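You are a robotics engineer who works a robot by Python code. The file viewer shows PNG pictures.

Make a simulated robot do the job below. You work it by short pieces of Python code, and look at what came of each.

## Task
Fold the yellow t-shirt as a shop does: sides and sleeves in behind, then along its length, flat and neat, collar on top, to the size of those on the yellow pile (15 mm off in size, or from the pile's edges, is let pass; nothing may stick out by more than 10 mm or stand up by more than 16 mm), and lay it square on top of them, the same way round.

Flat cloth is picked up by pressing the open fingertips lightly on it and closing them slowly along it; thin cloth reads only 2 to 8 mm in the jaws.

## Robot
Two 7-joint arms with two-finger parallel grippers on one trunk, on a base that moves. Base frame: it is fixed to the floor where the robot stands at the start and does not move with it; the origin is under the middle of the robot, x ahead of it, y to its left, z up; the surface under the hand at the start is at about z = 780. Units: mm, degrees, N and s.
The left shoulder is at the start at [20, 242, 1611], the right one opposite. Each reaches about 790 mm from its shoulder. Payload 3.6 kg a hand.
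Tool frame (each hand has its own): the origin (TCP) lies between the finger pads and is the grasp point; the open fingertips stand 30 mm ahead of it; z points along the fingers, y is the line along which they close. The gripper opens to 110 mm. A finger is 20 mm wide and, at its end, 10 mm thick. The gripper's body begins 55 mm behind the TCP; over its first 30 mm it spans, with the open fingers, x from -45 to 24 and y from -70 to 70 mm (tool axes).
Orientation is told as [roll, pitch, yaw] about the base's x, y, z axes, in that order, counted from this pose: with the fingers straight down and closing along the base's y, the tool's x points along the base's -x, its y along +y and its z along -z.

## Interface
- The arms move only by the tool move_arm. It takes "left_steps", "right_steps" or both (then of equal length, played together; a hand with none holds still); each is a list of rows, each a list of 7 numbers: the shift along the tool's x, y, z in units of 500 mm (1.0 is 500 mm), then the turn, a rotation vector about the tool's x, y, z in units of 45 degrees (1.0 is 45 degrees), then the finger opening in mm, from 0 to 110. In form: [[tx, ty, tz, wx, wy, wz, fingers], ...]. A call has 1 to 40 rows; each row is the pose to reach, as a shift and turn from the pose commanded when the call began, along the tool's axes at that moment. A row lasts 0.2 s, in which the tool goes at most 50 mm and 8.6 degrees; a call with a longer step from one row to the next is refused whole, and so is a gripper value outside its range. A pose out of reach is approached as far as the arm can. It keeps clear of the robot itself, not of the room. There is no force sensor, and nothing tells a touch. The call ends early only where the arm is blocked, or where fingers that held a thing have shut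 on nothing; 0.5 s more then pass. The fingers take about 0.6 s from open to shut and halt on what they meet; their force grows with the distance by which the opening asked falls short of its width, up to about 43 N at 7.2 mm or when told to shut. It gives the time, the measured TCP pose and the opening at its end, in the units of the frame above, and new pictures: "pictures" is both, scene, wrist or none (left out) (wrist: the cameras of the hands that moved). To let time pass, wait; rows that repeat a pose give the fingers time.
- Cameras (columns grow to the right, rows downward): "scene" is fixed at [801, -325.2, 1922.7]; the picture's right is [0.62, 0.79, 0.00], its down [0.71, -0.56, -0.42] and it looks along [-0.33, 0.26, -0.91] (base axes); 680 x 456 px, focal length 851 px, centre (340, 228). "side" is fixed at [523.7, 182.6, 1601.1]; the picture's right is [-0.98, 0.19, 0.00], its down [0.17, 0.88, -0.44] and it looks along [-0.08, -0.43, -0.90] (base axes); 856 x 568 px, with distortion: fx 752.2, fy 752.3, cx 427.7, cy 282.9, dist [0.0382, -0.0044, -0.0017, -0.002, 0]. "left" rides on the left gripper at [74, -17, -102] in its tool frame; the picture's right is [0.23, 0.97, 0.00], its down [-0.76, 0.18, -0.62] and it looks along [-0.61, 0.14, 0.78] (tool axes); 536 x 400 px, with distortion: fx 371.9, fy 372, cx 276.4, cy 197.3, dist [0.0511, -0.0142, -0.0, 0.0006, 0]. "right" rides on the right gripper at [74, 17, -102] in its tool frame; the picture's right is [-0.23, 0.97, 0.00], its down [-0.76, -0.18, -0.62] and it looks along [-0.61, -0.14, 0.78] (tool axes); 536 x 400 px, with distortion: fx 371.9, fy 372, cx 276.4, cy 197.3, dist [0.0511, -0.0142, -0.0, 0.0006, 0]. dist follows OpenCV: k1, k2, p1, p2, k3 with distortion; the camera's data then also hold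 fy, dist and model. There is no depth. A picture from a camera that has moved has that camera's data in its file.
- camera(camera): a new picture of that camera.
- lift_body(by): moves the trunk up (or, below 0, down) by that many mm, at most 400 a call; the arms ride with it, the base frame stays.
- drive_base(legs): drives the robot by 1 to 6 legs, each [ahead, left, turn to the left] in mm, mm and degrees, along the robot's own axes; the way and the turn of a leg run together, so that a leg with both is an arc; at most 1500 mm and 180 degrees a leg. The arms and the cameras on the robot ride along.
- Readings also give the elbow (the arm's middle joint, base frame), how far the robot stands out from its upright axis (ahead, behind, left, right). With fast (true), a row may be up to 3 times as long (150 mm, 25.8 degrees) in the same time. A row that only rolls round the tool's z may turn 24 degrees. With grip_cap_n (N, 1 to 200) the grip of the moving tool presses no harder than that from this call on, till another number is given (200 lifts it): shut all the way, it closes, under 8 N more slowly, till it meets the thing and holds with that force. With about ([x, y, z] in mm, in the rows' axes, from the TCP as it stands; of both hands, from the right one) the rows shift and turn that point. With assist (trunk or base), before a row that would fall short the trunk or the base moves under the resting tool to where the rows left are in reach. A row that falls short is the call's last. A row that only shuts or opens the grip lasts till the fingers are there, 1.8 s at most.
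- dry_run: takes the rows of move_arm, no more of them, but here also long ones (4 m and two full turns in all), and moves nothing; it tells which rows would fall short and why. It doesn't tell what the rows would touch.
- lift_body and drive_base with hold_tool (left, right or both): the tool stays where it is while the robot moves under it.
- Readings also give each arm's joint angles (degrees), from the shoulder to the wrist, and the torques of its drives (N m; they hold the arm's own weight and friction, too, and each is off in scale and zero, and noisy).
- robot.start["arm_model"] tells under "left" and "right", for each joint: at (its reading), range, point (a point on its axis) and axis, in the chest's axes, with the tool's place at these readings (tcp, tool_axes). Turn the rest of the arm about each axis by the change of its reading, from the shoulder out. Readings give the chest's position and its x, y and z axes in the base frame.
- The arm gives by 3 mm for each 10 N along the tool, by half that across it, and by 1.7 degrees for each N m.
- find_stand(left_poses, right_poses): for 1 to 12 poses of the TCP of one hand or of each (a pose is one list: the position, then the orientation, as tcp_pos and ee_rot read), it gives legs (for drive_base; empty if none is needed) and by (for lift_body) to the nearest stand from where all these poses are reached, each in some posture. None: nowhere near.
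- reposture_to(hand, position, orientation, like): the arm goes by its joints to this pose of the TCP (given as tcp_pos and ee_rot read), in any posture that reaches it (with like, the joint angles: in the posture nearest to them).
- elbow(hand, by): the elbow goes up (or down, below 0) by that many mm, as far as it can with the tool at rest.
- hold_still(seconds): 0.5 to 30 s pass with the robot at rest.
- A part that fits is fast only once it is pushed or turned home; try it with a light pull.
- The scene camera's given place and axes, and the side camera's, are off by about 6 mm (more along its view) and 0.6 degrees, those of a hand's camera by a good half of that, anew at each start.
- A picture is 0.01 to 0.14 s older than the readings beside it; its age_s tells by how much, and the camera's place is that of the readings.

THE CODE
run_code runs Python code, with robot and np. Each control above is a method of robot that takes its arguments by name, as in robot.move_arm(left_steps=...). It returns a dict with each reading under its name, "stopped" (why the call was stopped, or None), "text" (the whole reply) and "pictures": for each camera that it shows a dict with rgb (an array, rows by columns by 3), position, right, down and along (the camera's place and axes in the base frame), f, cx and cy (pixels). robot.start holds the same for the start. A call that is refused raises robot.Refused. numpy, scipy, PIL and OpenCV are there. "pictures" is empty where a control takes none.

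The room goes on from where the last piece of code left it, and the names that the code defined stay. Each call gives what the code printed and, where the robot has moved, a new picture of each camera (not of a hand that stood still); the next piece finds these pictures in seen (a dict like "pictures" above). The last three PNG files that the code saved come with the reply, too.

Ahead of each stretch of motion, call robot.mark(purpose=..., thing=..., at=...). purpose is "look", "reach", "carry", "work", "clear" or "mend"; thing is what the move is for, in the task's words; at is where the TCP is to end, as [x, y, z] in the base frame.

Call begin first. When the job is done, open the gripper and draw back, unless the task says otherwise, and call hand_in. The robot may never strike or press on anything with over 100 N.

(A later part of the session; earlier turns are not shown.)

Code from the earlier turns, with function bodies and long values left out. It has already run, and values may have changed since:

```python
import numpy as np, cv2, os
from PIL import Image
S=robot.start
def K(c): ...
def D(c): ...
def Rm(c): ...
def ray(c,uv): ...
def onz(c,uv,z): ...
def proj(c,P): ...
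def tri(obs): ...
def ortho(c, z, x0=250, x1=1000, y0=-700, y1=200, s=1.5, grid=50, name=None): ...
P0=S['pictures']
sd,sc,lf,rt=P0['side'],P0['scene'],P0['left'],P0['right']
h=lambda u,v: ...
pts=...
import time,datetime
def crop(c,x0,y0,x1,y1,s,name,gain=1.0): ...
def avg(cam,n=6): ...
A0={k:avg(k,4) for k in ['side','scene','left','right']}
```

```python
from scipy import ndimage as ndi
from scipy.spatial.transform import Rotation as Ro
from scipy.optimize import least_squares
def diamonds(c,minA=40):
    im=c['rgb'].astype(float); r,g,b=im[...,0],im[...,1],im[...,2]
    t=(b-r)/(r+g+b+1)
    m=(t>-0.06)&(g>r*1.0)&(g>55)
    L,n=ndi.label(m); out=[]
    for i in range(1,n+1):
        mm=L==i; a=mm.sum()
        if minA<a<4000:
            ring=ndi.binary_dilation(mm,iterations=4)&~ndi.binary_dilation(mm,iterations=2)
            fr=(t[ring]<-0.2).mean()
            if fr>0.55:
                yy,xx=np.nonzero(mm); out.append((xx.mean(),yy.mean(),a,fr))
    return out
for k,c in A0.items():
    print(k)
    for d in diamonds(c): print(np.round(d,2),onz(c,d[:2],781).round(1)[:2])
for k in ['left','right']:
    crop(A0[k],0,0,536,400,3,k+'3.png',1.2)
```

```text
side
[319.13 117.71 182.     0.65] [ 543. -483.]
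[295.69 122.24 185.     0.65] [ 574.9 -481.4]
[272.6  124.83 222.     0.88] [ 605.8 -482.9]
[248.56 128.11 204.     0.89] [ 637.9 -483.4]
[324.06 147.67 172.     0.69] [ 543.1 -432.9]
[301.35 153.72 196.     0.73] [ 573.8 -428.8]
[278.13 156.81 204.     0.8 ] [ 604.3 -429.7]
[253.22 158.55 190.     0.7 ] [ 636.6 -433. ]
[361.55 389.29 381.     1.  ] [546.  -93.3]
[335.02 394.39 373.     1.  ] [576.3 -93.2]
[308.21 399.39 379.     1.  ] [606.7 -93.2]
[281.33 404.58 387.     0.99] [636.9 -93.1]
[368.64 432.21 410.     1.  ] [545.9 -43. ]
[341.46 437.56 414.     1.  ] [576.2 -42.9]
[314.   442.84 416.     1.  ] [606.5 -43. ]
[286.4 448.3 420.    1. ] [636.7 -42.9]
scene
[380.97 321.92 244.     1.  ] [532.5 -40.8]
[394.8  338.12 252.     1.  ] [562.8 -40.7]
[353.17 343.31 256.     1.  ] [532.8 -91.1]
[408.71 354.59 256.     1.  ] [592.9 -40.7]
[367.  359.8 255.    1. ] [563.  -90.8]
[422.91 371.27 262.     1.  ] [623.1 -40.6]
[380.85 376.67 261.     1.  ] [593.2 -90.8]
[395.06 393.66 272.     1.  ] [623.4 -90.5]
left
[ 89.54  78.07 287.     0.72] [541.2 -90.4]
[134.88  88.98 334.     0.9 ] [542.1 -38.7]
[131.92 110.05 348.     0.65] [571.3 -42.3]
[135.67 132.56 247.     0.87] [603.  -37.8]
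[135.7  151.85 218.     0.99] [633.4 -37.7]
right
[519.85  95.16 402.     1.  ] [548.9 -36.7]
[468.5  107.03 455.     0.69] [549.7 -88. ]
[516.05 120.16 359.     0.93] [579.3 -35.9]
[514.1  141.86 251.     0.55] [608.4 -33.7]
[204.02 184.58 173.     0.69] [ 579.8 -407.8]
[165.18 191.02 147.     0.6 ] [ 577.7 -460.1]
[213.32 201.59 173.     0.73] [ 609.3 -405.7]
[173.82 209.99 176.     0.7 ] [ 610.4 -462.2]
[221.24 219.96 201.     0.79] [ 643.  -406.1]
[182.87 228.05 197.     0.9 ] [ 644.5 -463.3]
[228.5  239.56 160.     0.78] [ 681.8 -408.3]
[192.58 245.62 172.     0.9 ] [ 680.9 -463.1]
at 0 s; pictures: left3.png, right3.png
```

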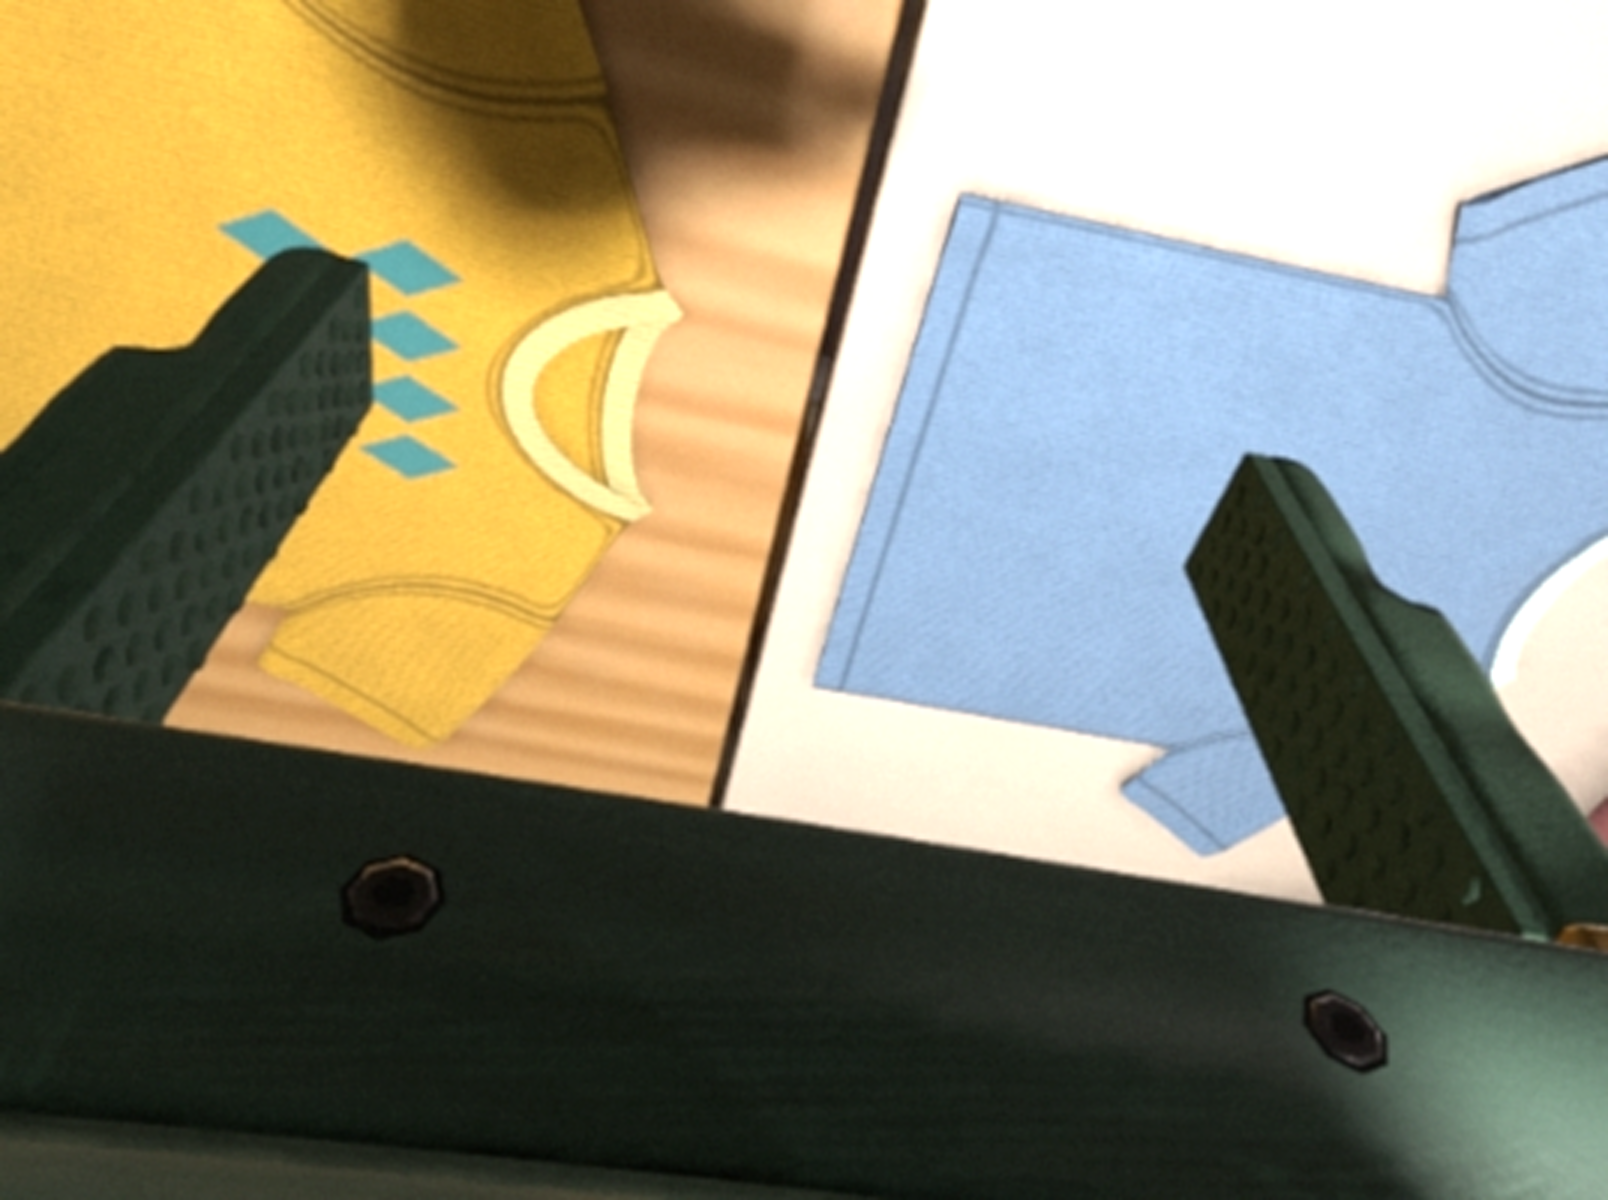

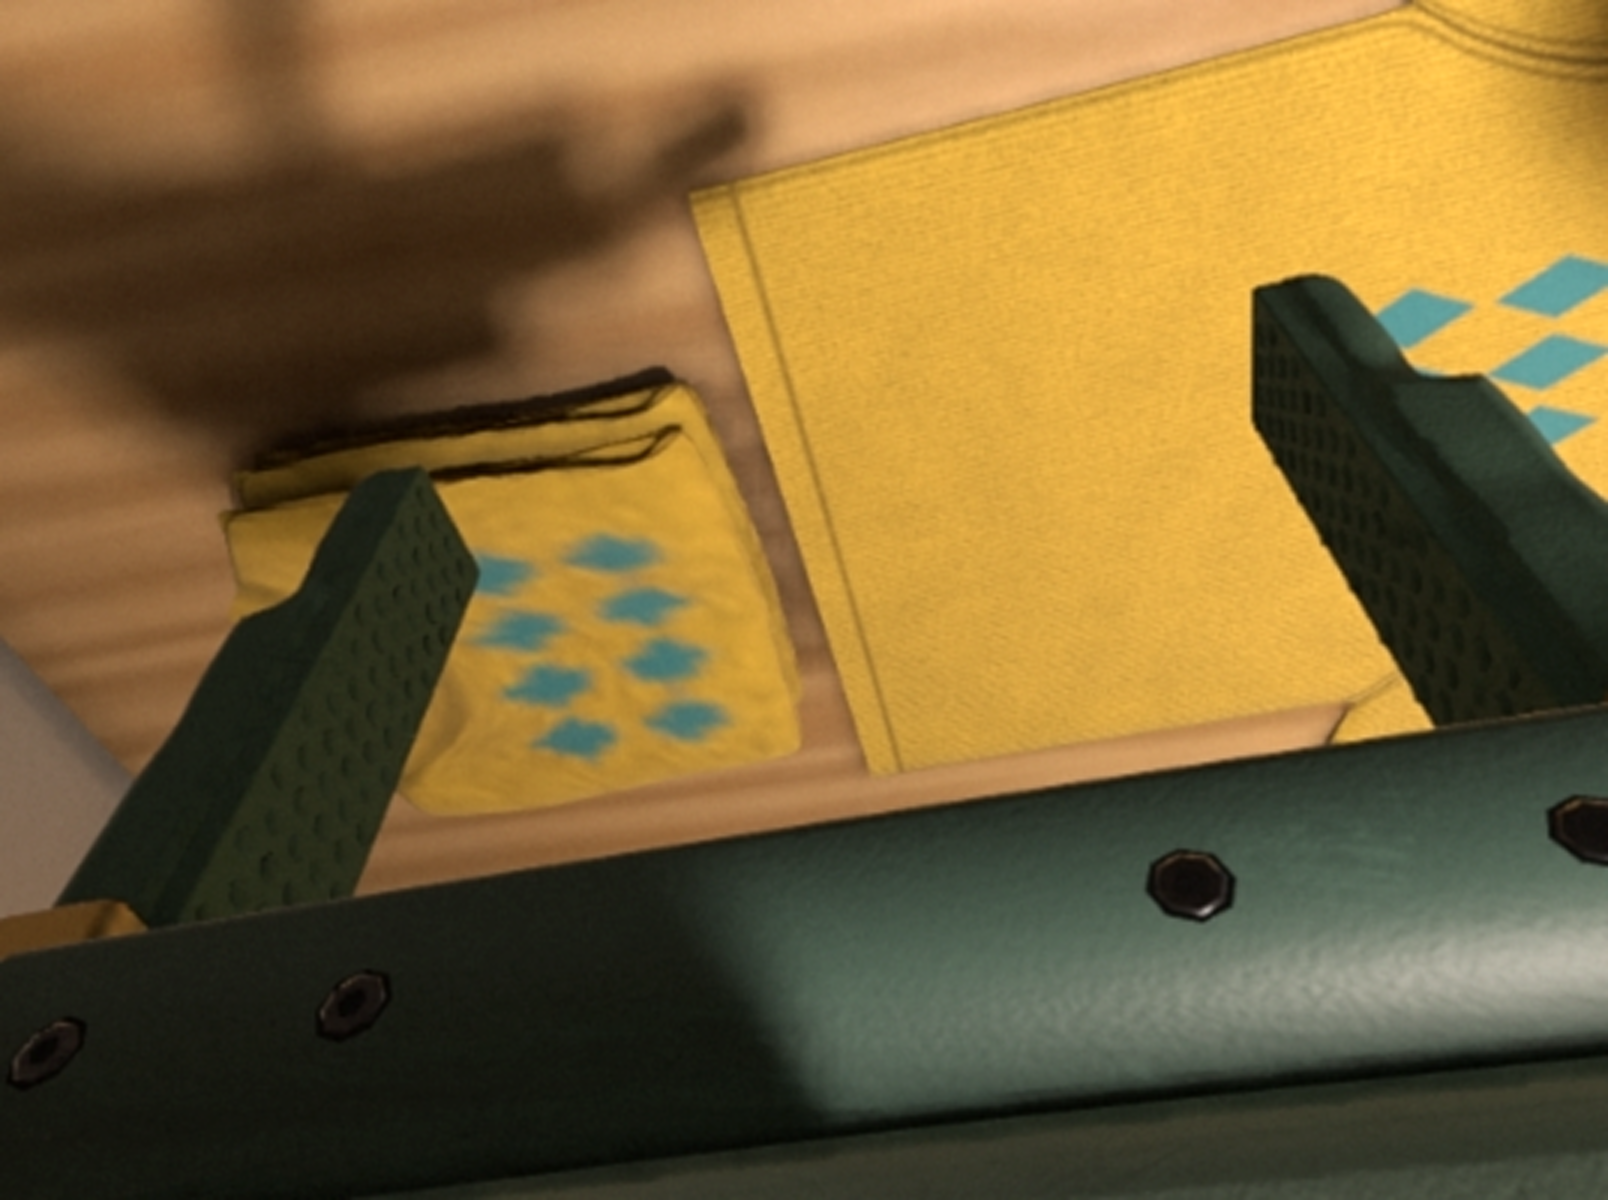

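```python
h3=lambda u,v:((u+.5)/3-.5,(v+.5)/3-.5)
OBS={ # name: (on table?, {cam:uv})
'hem_near':(1,{'side':h(827,395),'scene':h(337,783),'right':h3(689,194)}),
'hem_far':(1,{'side':h(350,470),'right':h3(871,774)}),
'arm_near':(1,{'side':h(903,727),'scene':h(605,583)}),
'arm_far':(1,{'side':h(369,834),'right':h3(1350,706),'left':h3(283,612)}),
'col_near':(1,{'side':(250+990/7-.43,440+667/7-.43),'scene':h(873,549),'left':h3(683,315)}),
'col_far':(1,{'side':(250+311/7-.43,440+813/7-.43),'left':h3(652,511)}),
'slv_far_top':(1,{'side':h(207,985),'left':h3(430,748)}),
'slv_far_low':(1,{'side':h(297,817),'left':h3(258,661)}),
'd00':(1,{'side':(361.55,389.29),'scene':(353.17,343.31)}),
'd01':(1,{'side':(335.02,394.39),'scene':(367,359.8)}),
'd02':(1,{'side':(308.21,399.39),'scene':(380.85,376.67)}),
'd03':(1,{'side':(281.33,404.58),'scene':(395.06,393.66)}),
'd10':(1,{'side':(368.64,432.21),'scene':(380.97,321.92),'left':h3(407,268)}),
'd11':(1,{'side':(341.46,437.56),'scene':(394.8,338.12),'right':(516.3,120.2)}),
'd12':(1,{'side':(314,442.84),'scene':(408.71,354.59)}),
'd13':(1,{'side':(286.4,448.3),'scene':(422.91,371.27),'left':(135.7,151.85)}),
'p00':(0,{'side':(324.06,147.67),'right':(204.02,184.58)}),
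'p01':(0,{'side':(301.35,153.72),'right':(213.32,201.59)}),
'p02':(0,{'side':(278.13,156.81),'right':(221.24,219.96)}),
'p03':(0,{'side':(253.22,158.55),'right':(228.5,239.56)}),
'p11':(0,{'side':(295.69,122.24),'right':(173.82,209.99)}),
'p12':(0,{'side':(272.6,124.83),'right':(182.87,228.05)}),
'p13':(0,{'side':(248.56,128.11),'right':(192.58,245.62)}),
}
def adj(c,d):
    c2=dict(c); R=Ro.from_rotvec(np.radians(d[3:])).as_matrix()
    c2['position']=np.array(c['position'])+d[:3]
    for a in ['right','down','along']: c2[a]=R@np.array(c[a])
    return c2
cams=['side','scene','left','right']; names=list(OBS)
def unpack(x): return {k:adj(A0[k],x[6*i:6*i+6]) for i,k in enumerate(cams)},x[24],x[25:].reshape(-1,3)
def res(x):
    C,zt,P=unpack(x); r=[]
    for i,k in enumerate(cams):
        sp,sr=(4,.4) if i<2 else (3,.3)
        r+=list(x[6*i:6*i+3]/sp)+list(x[6*i+3:6*i+6]/sr)
    r.append((zt-782)/4)
    for n,p in zip(names,P):
        t,o=OBS[n]
        if t: r.append((p[2]-zt)/.5)
        for k,uv in o.items(): r+=list((proj(C[k],p)[0]-uv)/(.3 if n[0]=='d' else .7))
    return np.array(r)
x0=np.r_[np.zeros(24),782,np.concatenate([tri([(A0[k],uv) for k,uv in OBS[n][1].items()])[0] for n in names])]
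sol=least_squares(res,x0); C,zt,P=unpack(sol.x)
print(sol.cost,zt,np.sqrt(np.linalg.inv(sol.jac.T@sol.jac)[24,24])); print(sol.x[:24].reshape(4,6).round(2))
for n,p in zip(names,P): print(n,p.round(1))
DC={k:sol.x[6*i:6*i+6] for i,k in enumerate(cams)}
ortho(C['side'],820,450,720,-620,-300,s=4,grid=20,name='pile.png')
print(robot.find_stand(left_poses=[[505,30,810,0,0,-90],[690,30,810,0,0,-90],[380,30,1150,0,0,-90]],right_poses=[[505,-320,810,0,0,90],[690,-320,810,0,0,90],[380,-320,1150,0,0,90]])['text'])
print(robot.find_stand(left_poses=[[675,30,810,0,0,-90],[770,-20,810,0,0,-90],[760,30,1150,0,0,-90],[450,30,810,0,0,-90]],right_poses=[[675,-320,810,0,0,90],[700,-320,810,0,0,90],[760,-320,1150,0,0,90],[450,-320,810,0,0,90]])['text'])
```

```text
17.863107602290626 785.2424626752259 2.8221721330571383
[[-1.7  -0.35 -0.81  0.24  0.15 -0.  ]
 [ 1.9   0.02  2.44  0.12 -0.29 -0.19]
 [ 2.17 -0.91 -1.76  0.01 -0.1  -0.23]
 [-2.29  1.1  -0.97 -0.25 -0.05  0.39]]
hem_near [ 438.7 -327.2  785.2]
hem_far [ 736.3 -327.7  785.2]
arm_near [436.7 -98.3 785.4]
arm_far [738.6 -96.9 785.1]
col_near [535.8  71.7 785.2]
col_far [636.3  72.6 785.3]
slv_far_top [824.  -28.5 785.2]
slv_far_low [ 776.  -112.2  785.3]
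d00 [541.9 -88.3 785.2]
d01 [572.  -88.1 785.2]
d02 [602.1 -88.1 785.2]
d03 [632.1 -87.9 785.2]
d10 [541.8 -38.3 785.3]
d11 [571.9 -38.1 785.4]
d12 [602.  -38.2 785.3]
d13 [632.  -38.2 785.3]
p00 [ 537.9 -382.   842. ]
p01 [ 566.4 -382.1  836.9]
p02 [ 594.6 -382.   837.8]
p03 [ 623.9 -382.   841.8]
p11 [ 567.4 -430.1  837.5]
p12 [ 595.9 -430.5  838.4]
p13 [ 625.3 -429.3  840.2]
legs: [[150.0, -150.0, 0.0]]
by: -500.0
legs: None
by: None
at 0 s; pictures: scene, side, pile.png
```

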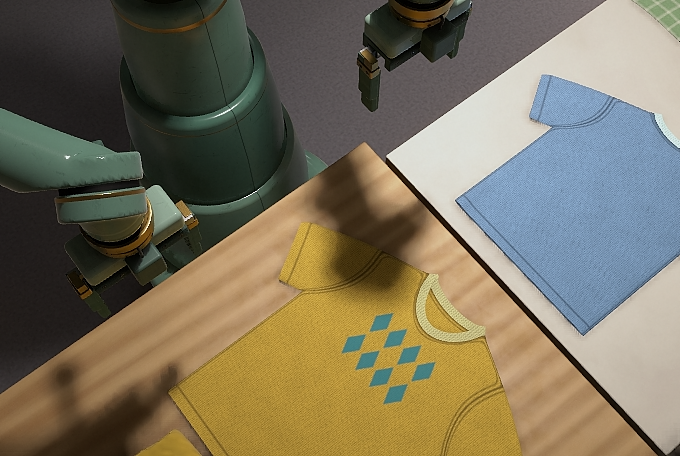

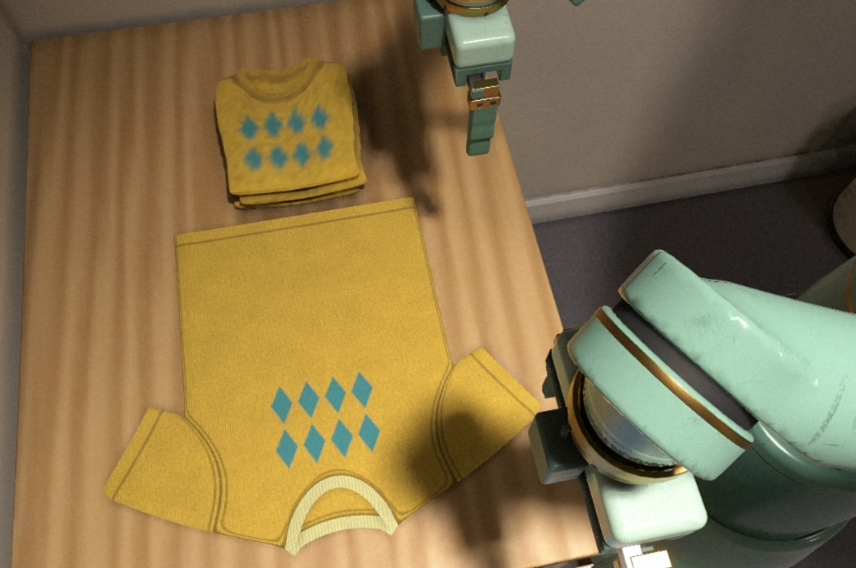

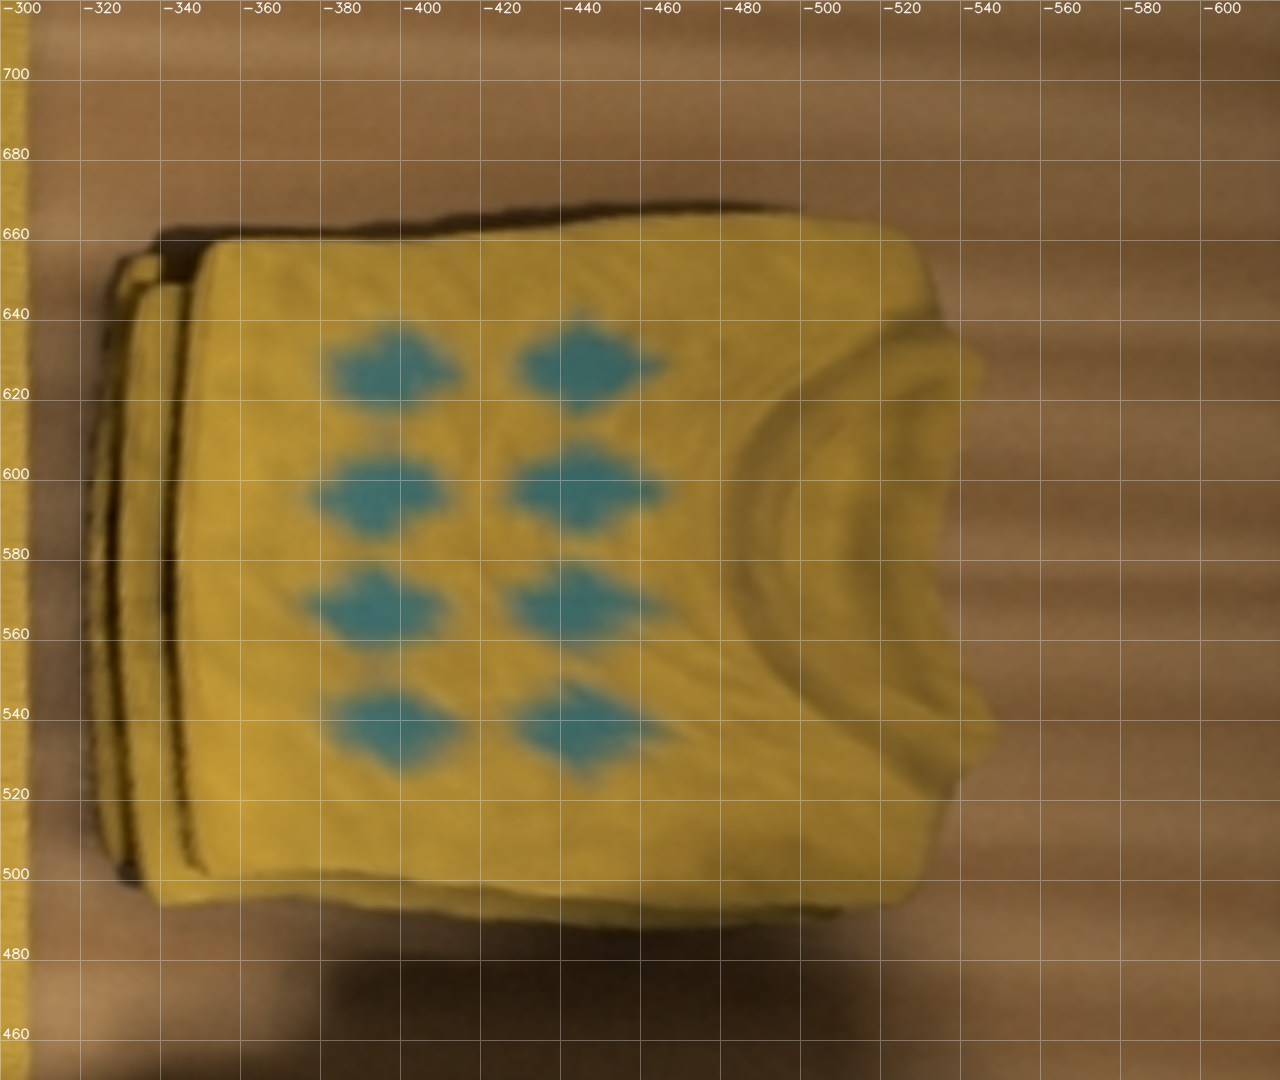

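```python
def gam(c,x0,y0,x1,y1,s,name,g=0.55):
    im=(c['rgb'][y0:y1,x0:x1]/255.)**g*255
    Image.fromarray(cv2.resize(im.astype(np.uint8),None,fx=s,fy=s,interpolation=cv2.INTER_CUBIC)).save(name)
gam(A0['scene'],40,0,420,340,3,'g1.png'); gam(A0['side'],500,150,856,568,3,'g2.png')
r=robot.dry_run(left_steps=[[-0.2,-0.15,0.6,0,0,2,40]],right_steps=[[-0.2,-0.1,0.5,0,0,-2,40]]); print(r['text'])
for x in [600,640,680,720]:
    print(x,robot.find_stand(left_poses=[[x,200,810,0,0,0]])['text'].replace('\n',' '))
```

```text
left hand would fall short: row 1 (row 1: the arm is stretched; short by 211.0 mm and 58.0 degrees; the last pose is in reach with the trunk moved by -350.0 mm; with assist the robot looks for a place from which the rows are in reach)
right hand would fall short: row 1 (row 1: the arm is stretched; short by 184.0 mm and 60.0 degrees; the last pose is in reach with the trunk moved by -300.0 mm; with assist the robot looks for a place from which the rows are in reach)
600 legs: [] by: -600.0
640 legs: [] by: -700.0
680 legs: [[0.0, 0.0, -15.0]] by: -600.0
720 legs: [[0.0, 0.0, -30.0]] by: -600.0
at 0 s; pictures: scene, side, g1.png, g2.png
```

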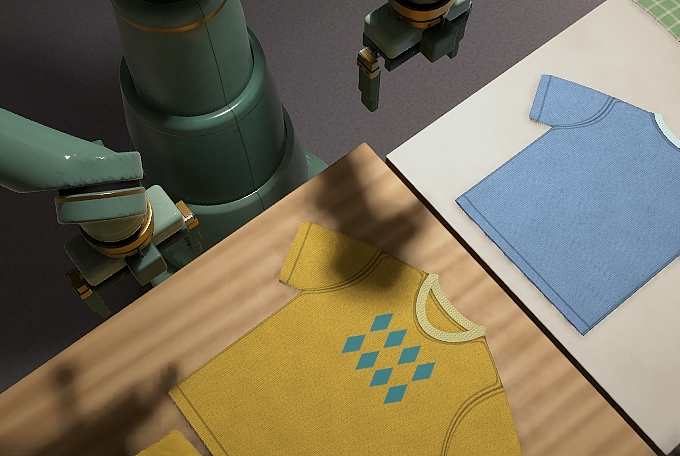

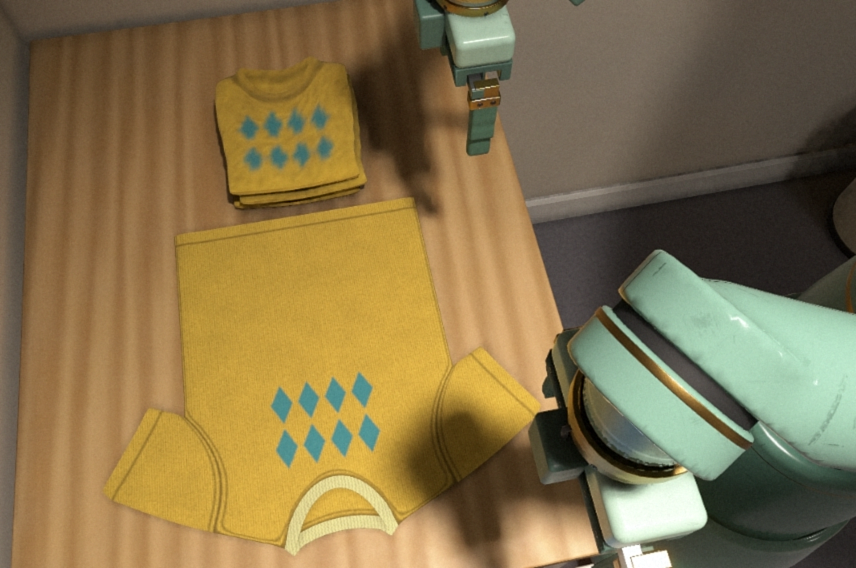

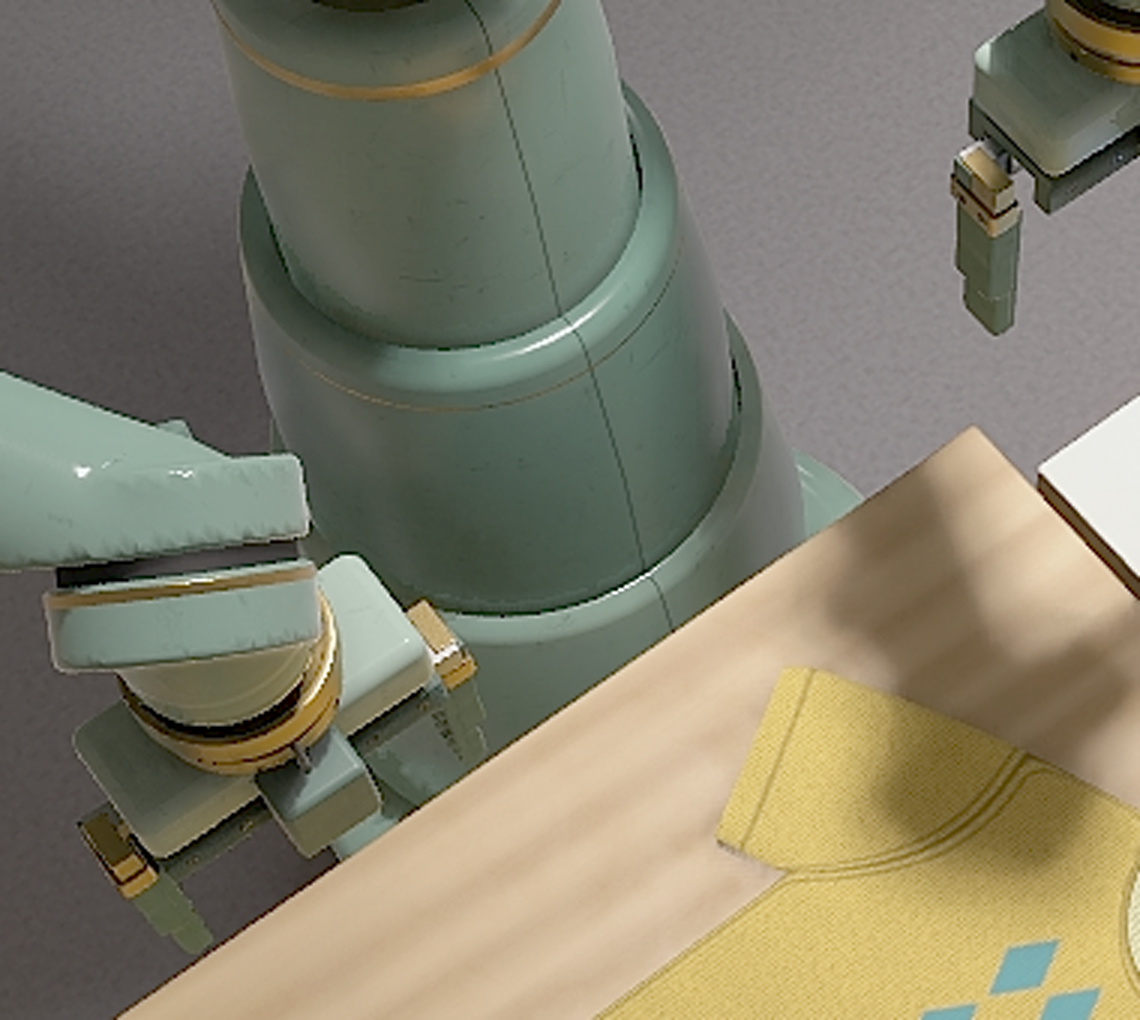

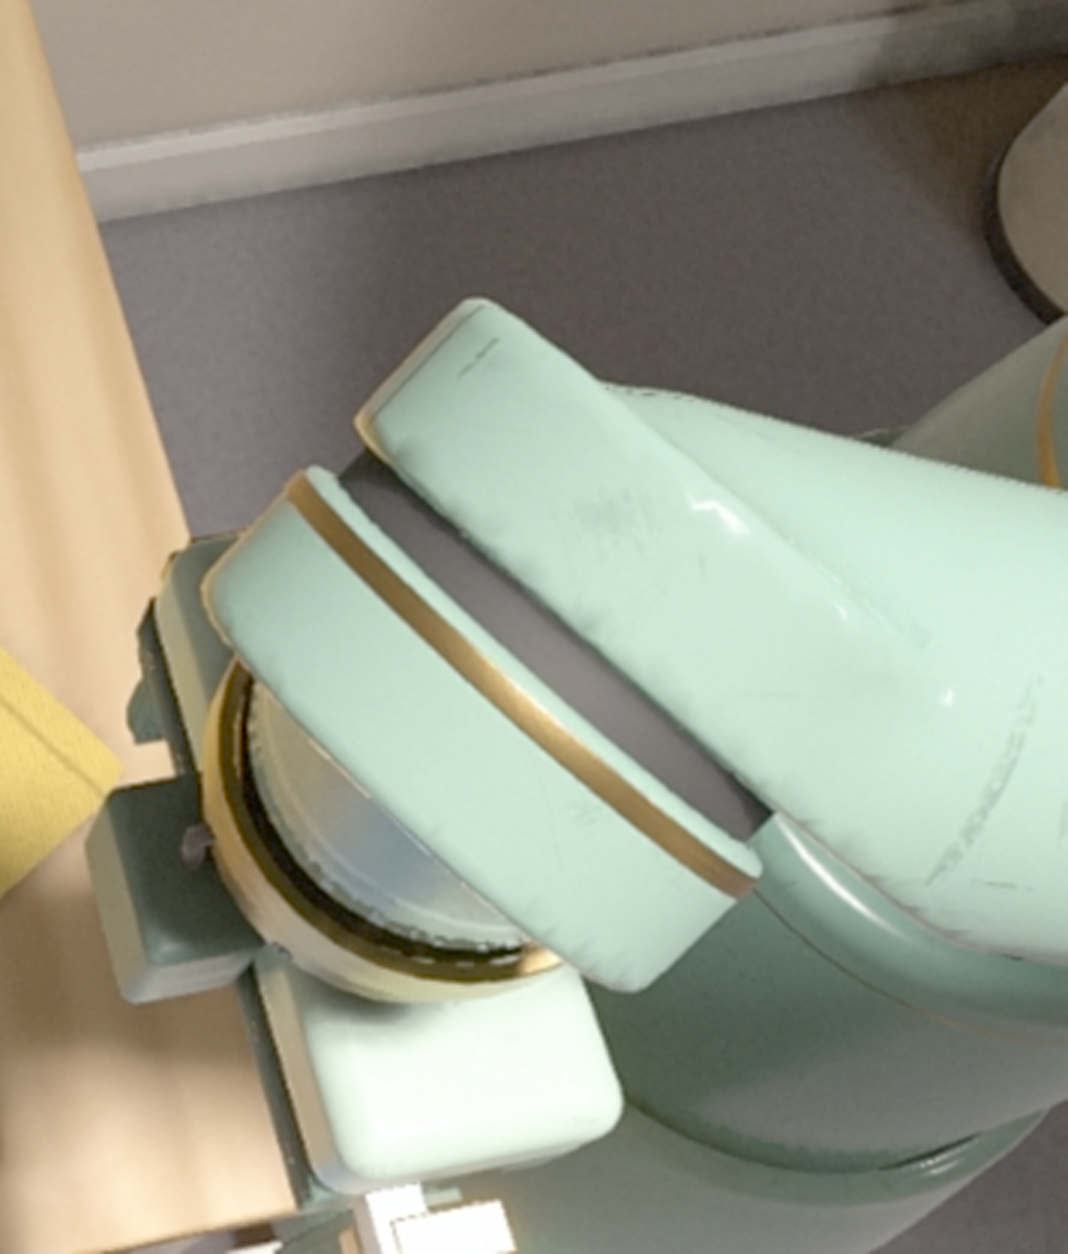

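```python
def axd(c,uv):
    o,d=ray(c,uv); t=-(o[:2]@d[:2])/(d[:2]@d[:2]); p=o+t*d; return np.linalg.norm(p[:2]).round(0),p[2].round(0)
for uv in [(215,20),(270,220),(600,20),(635,170),(240,240),(255,350),(680,180),(728,320),(760,380),(802,500),(862,497)]:
    print(uv,axd(C['scene'],(40+uv[0]/3,uv[1]/3)))
R0=np.diag([-1.,1,-1])
def rpy2R(e): return Ro.from_euler('xyz',e,degrees=True).as_matrix()@R0
def R2rpy(R): return Ro.from_matrix(R@R0.T).as_euler('xyz',degrees=True)
def ori(yaw,fx=0,fy=0):
    "yaw about z, then lean the fingers by fx deg toward +x, fy deg toward +y"
    return Ro.from_rotvec(np.radians([fy,-fx,0])).as_matrix()@Ro.from_euler('z',yaw,degrees=True).as_matrix()@R0
ST={'last':S}
CMD={}
def sync(r,hands=('left','right')):
    for hd in hands: CMD[hd]=[np.array(r[hd+'_tcp_pos'],float),rpy2R(r[hd+'_ee_rot']),CMD[hd][2] if hd in CMD else r[hd+'_width']]
sync(S)
def tip(hd): p,R,w=CMD[hd]; return p+30*R[:,2]
def TP(t,R,w): return [np.array(t,float)-30*R[:,2],R,w]   # pose from the fingertip point
def rows(hd,poses):
    p0,Rr,_=CMD[hd]
    return [list(Rr.T@(p-p0)/500)+list(np.degrees(Ro.from_matrix(Rr.T@R).as_rotvec())/45)+[float(w)] for p,R,w in poses]
def show(r):
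    print('t',r['clock'],'stopped',r['stopped'],'base',r['robot x, y, heading'],'chest',r['chest position'],'out',r['stands out'])
    for hd in ('left','right'):
        R=rpy2R(r[hd+'_ee_rot']); p=np.array(r[hd+'_tcp_pos'])
        print(hd,'tip',(p+30*R[:,2]).round(1),'err',(p-CMD[hd][0]).round(1),np.degrees(Ro.from_matrix(R@CMD[hd][1].T).as_rotvec()).round(1),'w',r[hd+'_width'],'elbow',r[hd+'_elbow'],'\n   q',r[hd+'_joint angles'],'tau',r[hd+'_joint torques'])
LOG=[]
def go(L=None,R=None,dry=False,quiet=False,**kw):
    a={}
    if L is not None: a['left_steps']=rows('left',L)
    if R is not None: a['right_steps']=rows('right',R)
    if dry:
        r=robot.dry_run(**a); print('DRY',r['text']); return r
    r=robot.move_arm(**a,**kw)
    if L is not None: CMD['left']=list(L[-1])
    if R is not None: CMD['right']=list(R[-1])
    ST['last']=r; LOG.append(r)
    if r['stopped'] or 'short' in r['text']: print(r['text'])
    if not quiet: show(r)
    return r
from scipy.interpolate import PchipInterpolator
def path(start,keys,n,ease=True,ts=None):
    "smooth path of the fingertip point through key poses"
    ks=[start]+keys
    T=np.array([k[0]+30*k[1][:,2] for k in ks]); W=np.array([k[2] for k in ks],float)
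    V=np.array([Ro.from_matrix(k[1]@start[1].T).as_rotvec() for k in ks])
    if ts is None:
        d=np.maximum(np.linalg.norm(np.diff(T,axis=0),axis=1),np.degrees(np.linalg.norm(np.diff(V,axis=0),axis=1))*5)+1e-3
        ts=np.r_[0,np.cumsum(d)]
    ts=np.array(ts,float)/ts[-1]
    u=np.arange(1,n+1)/n
    if ease: u=0.5*u+0.5*(0.5-0.5*np.cos(np.pi*u))
    f=PchipInterpolator(ts,np.c_[T,V,W]); o=f(u)
    return [TP(x[:3],Ro.from_rotvec(x[3:6]).as_matrix()@start[1],float(np.clip(x[6],0,110))) for x in o]
def steps(start,ps):
    ks=[start]+ps
    return max(np.linalg.norm(a[0]-b[0]) for a,b in zip(ks,ks[1:])).round(1),max(np.degrees(Ro.from_matrix(a[1]@b[1].T).magnitude()) for a,b in zip(ks,ks[1:])).round(1)
Rl=path(CMD['right'],[[np.array([245,-290,1090.]),ori(0,-18),110]],5); print(steps(CMD['right'],Rl)); go(R=Rl,dry=True)
```

```text
(215, 20) (np.float64(85.0), np.float64(952.0))
(270, 220) (np.float64(94.0), np.float64(794.0))
(600, 20) (np.float64(98.0), np.float64(894.0))
(635, 170) (np.float64(104.0), np.float64(767.0))
(240, 240) (np.float64(112.0), np.float64(789.0))
(255, 350) (np.float64(127.0), np.float64(693.0))
(680, 180) (np.float64(128.0), np.float64(758.0))
(728, 320) (np.float64(146.0), np.float64(617.0))
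(760, 380) (np.float64(163.0), np.float64(551.0))
(802, 500) (np.float64(184.0), np.float64(401.0))
(862, 497) (np.float64(225.0), np.float64(419.0))
(np.float64(39.9), np.float64(4.6))
DRY every row is in reach
at 0 s; pictures: scene, side
```

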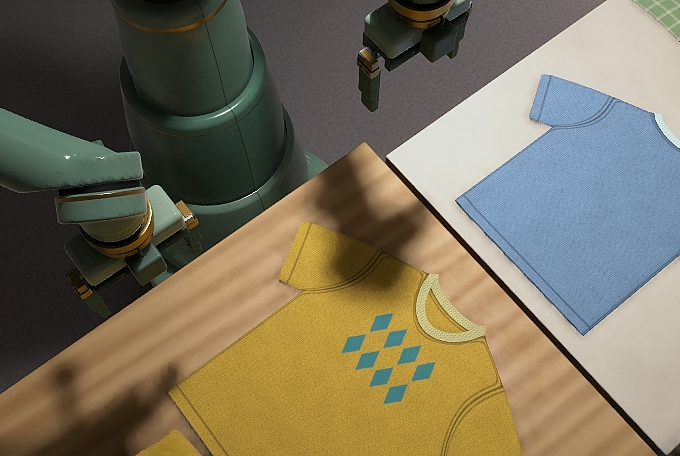

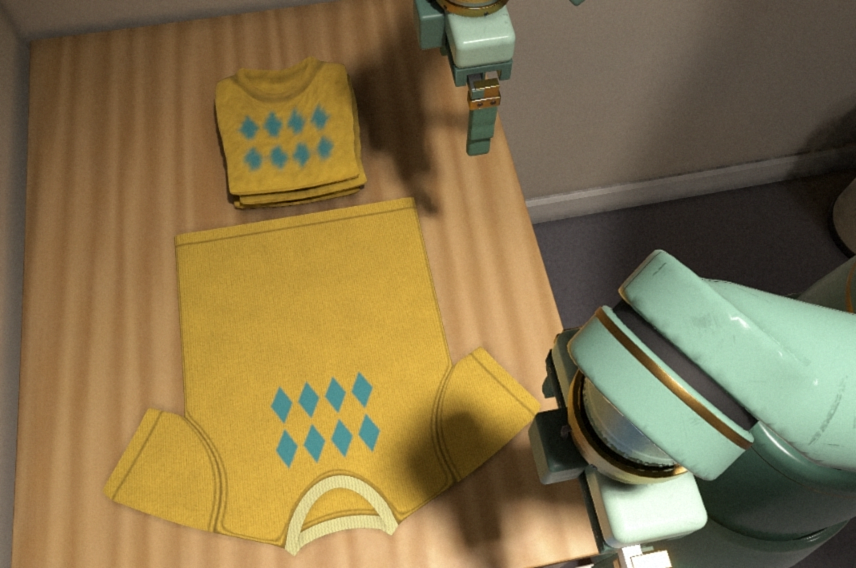

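```python
robot.mark(purpose='look',thing='room for the base under the table',at=[245,-290,1090])
r=go(R=Rl)
A1=avg('right',4); gam(A1,0,0,536,400,2.5,'g1.png',0.5)
```

```text
t 1.5 stopped None base [-2.6, -2.0, -0.2] chest [0.6, -0.1, 1611.0] out [460.0, 270.0, 300.0, 540.0]
left tip [ 399.4  103.1 1090.6] err [ 0.2 -0.1 -0.3] [0. 0. 0.] w 110.0 elbow [128.0, 200.1, 1319.9] 
   q [15.2, -5.9, -19.1, 77.7, 37.8, -115.7, 58.8] tau [9.49, -3.13, 0.2, 6.42, 0.08, 0.01, -0.04]
right tip [ 235.1 -290.2 1062.1] err [-0.7  0.   0.6] [-0.3 -0.1  0.3] w 110.0 elbow [148.0, -468.9, 1438.2] 
   q [35.7, 51.8, -84.4, 96.3, 88.0, -83.2, 71.9] tau [9.58, 4.56, 4.81, 2.78, 0.4, -0.3, 0.01]
at 2 s; pictures: scene, right, side, g1.png
```

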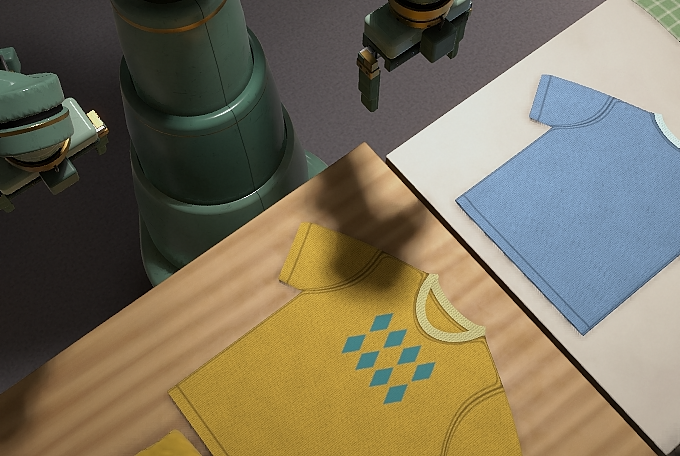

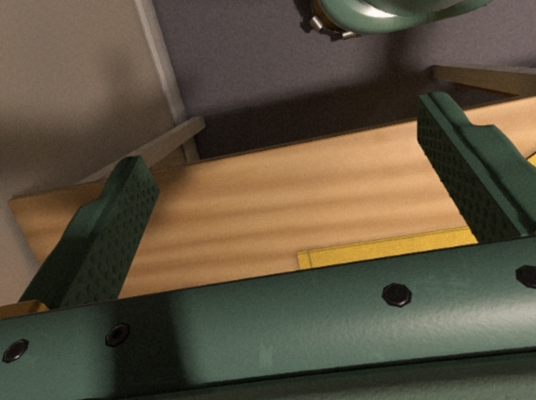

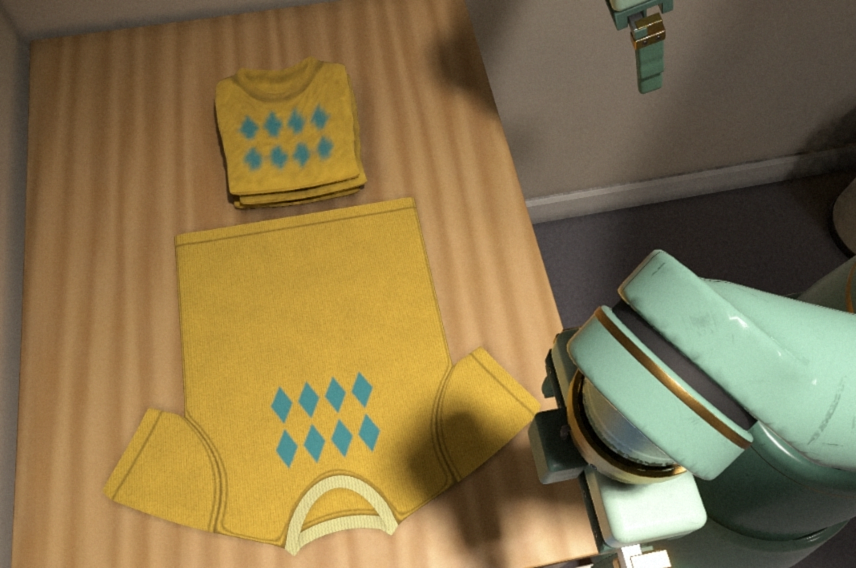

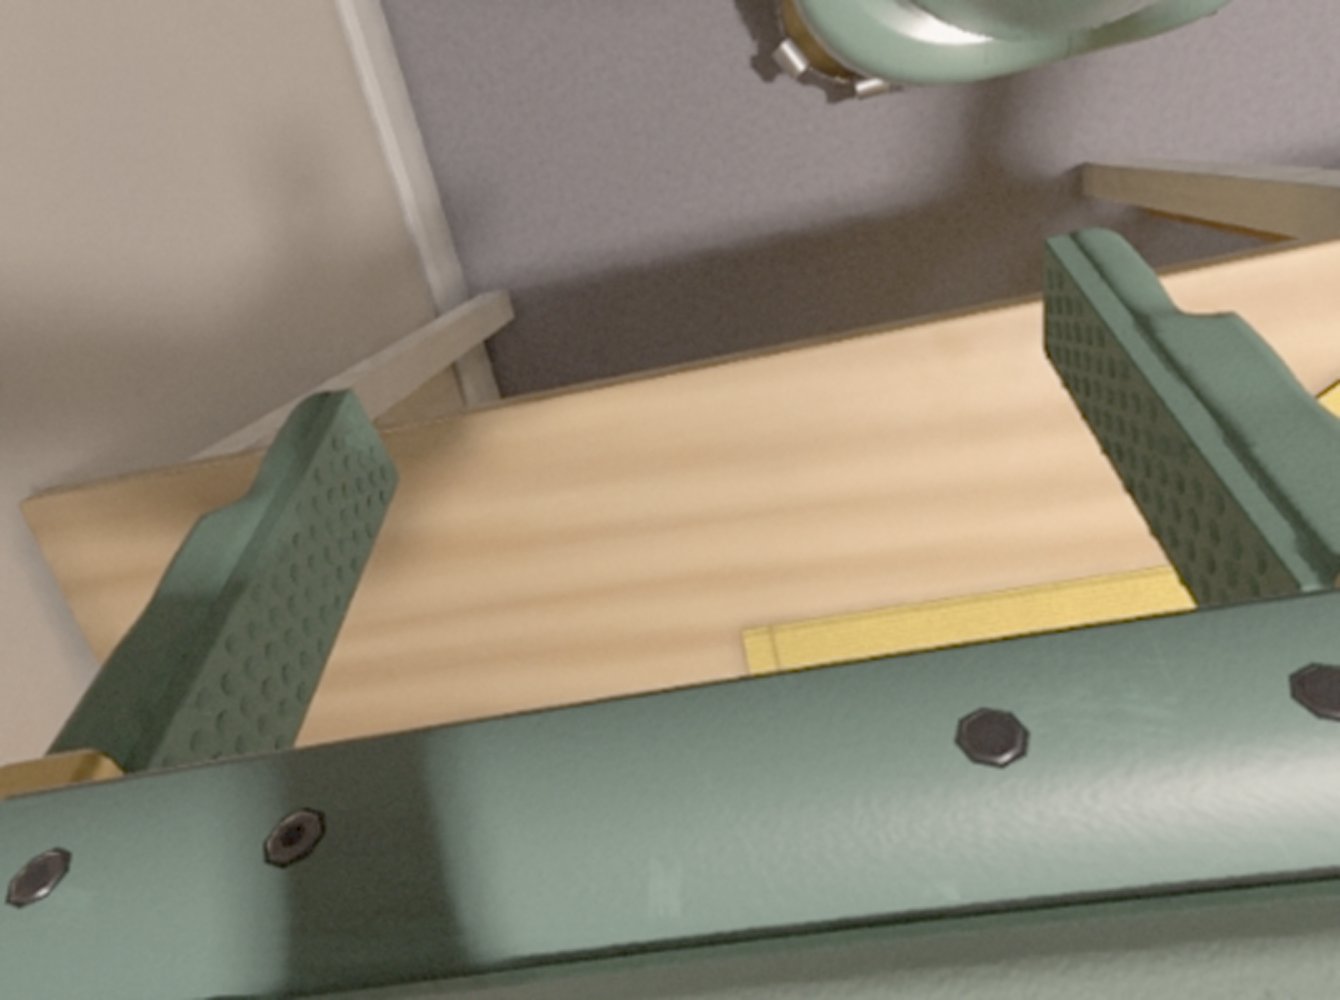

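```python
c=adj(A1,DC['right'])
f=lambda u,v:(u/2.5,v/2.5)
for n,uv,z in [('legL',(1084,165),0),('legL',(1082,195),0),('legR',(510,290),0),('legR',(514,320),0),('skirt',(385,0),0),('skirt',(465,280),0),('wheel',(775,55),70),('wheel',(860,97),70),('wheel',(890,88),70),('body',(960,83),120),('body',(1080,50),120),('body',(1215,12),120),('corner',(22,502),783),('hem',(743,630),784)]:
    print(n,onz(c,f(*uv),z).round(0))
c2=dict(c); c2['rgb']=((c['rgb']/255.)**.5*255).astype(np.uint8)
ortho(c2,60,0,500,-750,350,s=1.2,name='g1.png');
```

```text
legL [322.  80.   0.]
legL [355.  76.   0.]
legR [ 326. -638.    0.]
legR [ 364. -644.    0.]
skirt [ -24. -690.    0.]
skirt [ 302. -693.    0.]
wheel [ 132. -255.   70.]
wheel [ 193. -171.   70.]
wheel [ 191. -137.   70.]
body [202. -73. 120.]
body [198.  46. 120.]
body [194. 173. 120.]
corner [ 302. -682.  783.]
hem [ 438. -328.  784.]
at 2 s; pictures: g1.png
```

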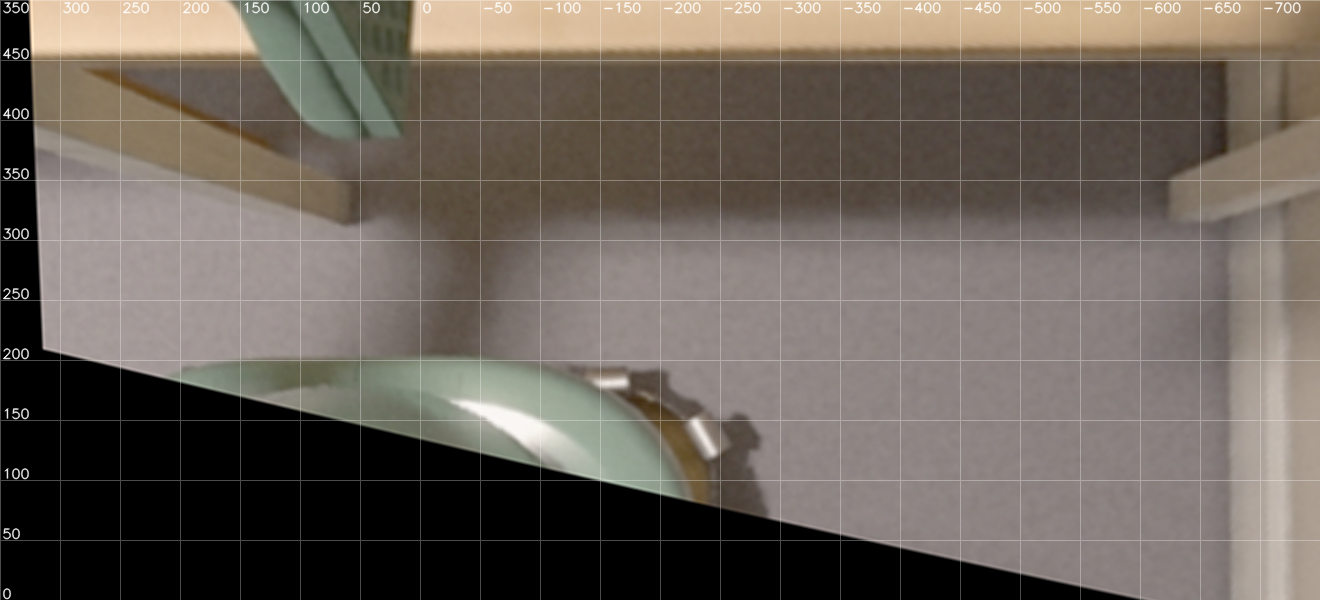

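```python
robot.mark(purpose='reach',thing='yellow t-shirt, far fold line at shoulder and hem',at=[672,28,812])
r=robot.lift_body(by=-180); sync(r); show(r)
r=robot.lift_body(by=-250,hold_tool='both'); sync(r); show(r); ST['last']=r
```

```text
t 4.3 stopped None base [-2.6, -2.0, -0.2] chest [6.0, 0.0, 1431.0] out [460.0, 270.0, 300.0, 540.0]
left tip [398.9 103.  911.9] err [0. 0. 0.] [0. 0. 0.] w 110.0 elbow [127.0, 200.0, 1136.9] 
   q [14.9, -6.0, -18.9, 79.6, 37.8, -116.8, 59.2] tau [10.04, -2.93, 0.19, 5.01, -0.03, 0.12, -0.11]
right tip [ 235.4 -290.7  882.4] err [0. 0. 0.] [0. 0. 0.] w 110.0 elbow [142.0, -470.0, 1250.0] 
   q [32.1, 52.0, -78.9, 97.4, 86.8, -86.0, 72.3] tau [8.41, 4.62, 5.36, 2.92, 0.24, -0.19, 0.01]
t 5.1 stopped None base [-2.6, -2.0, -0.2] chest [6.5, -0.4, 1427.3] out [460.0, 270.0, 300.0, 540.0]
left tip [399.2 103.1 911.6] err [0. 0. 0.] [0. 0. 0.] w 110.0 elbow [127.1, 199.1, 1134.0] 
   q [14.8, -6.2, -18.7, 80.4, 38.1, -117.9, 59.6] tau [9.91, -3.23, -0.05, 5.52, 0.05, 0.06, -0.14]
right tip [ 235.5 -290.2  881.7] err [0. 0. 0.] [0. 0. 0.] w 110.0 elbow [142.1, -471.0, 1248.0] 
   q [32.4, 52.4, -79.0, 98.1, 87.1, -86.4, 72.7] tau [8.26, 4.28, 4.98, 2.87, 0.22, -0.1, -0.05]
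at 5 s; pictures: scene, right, left, side
```

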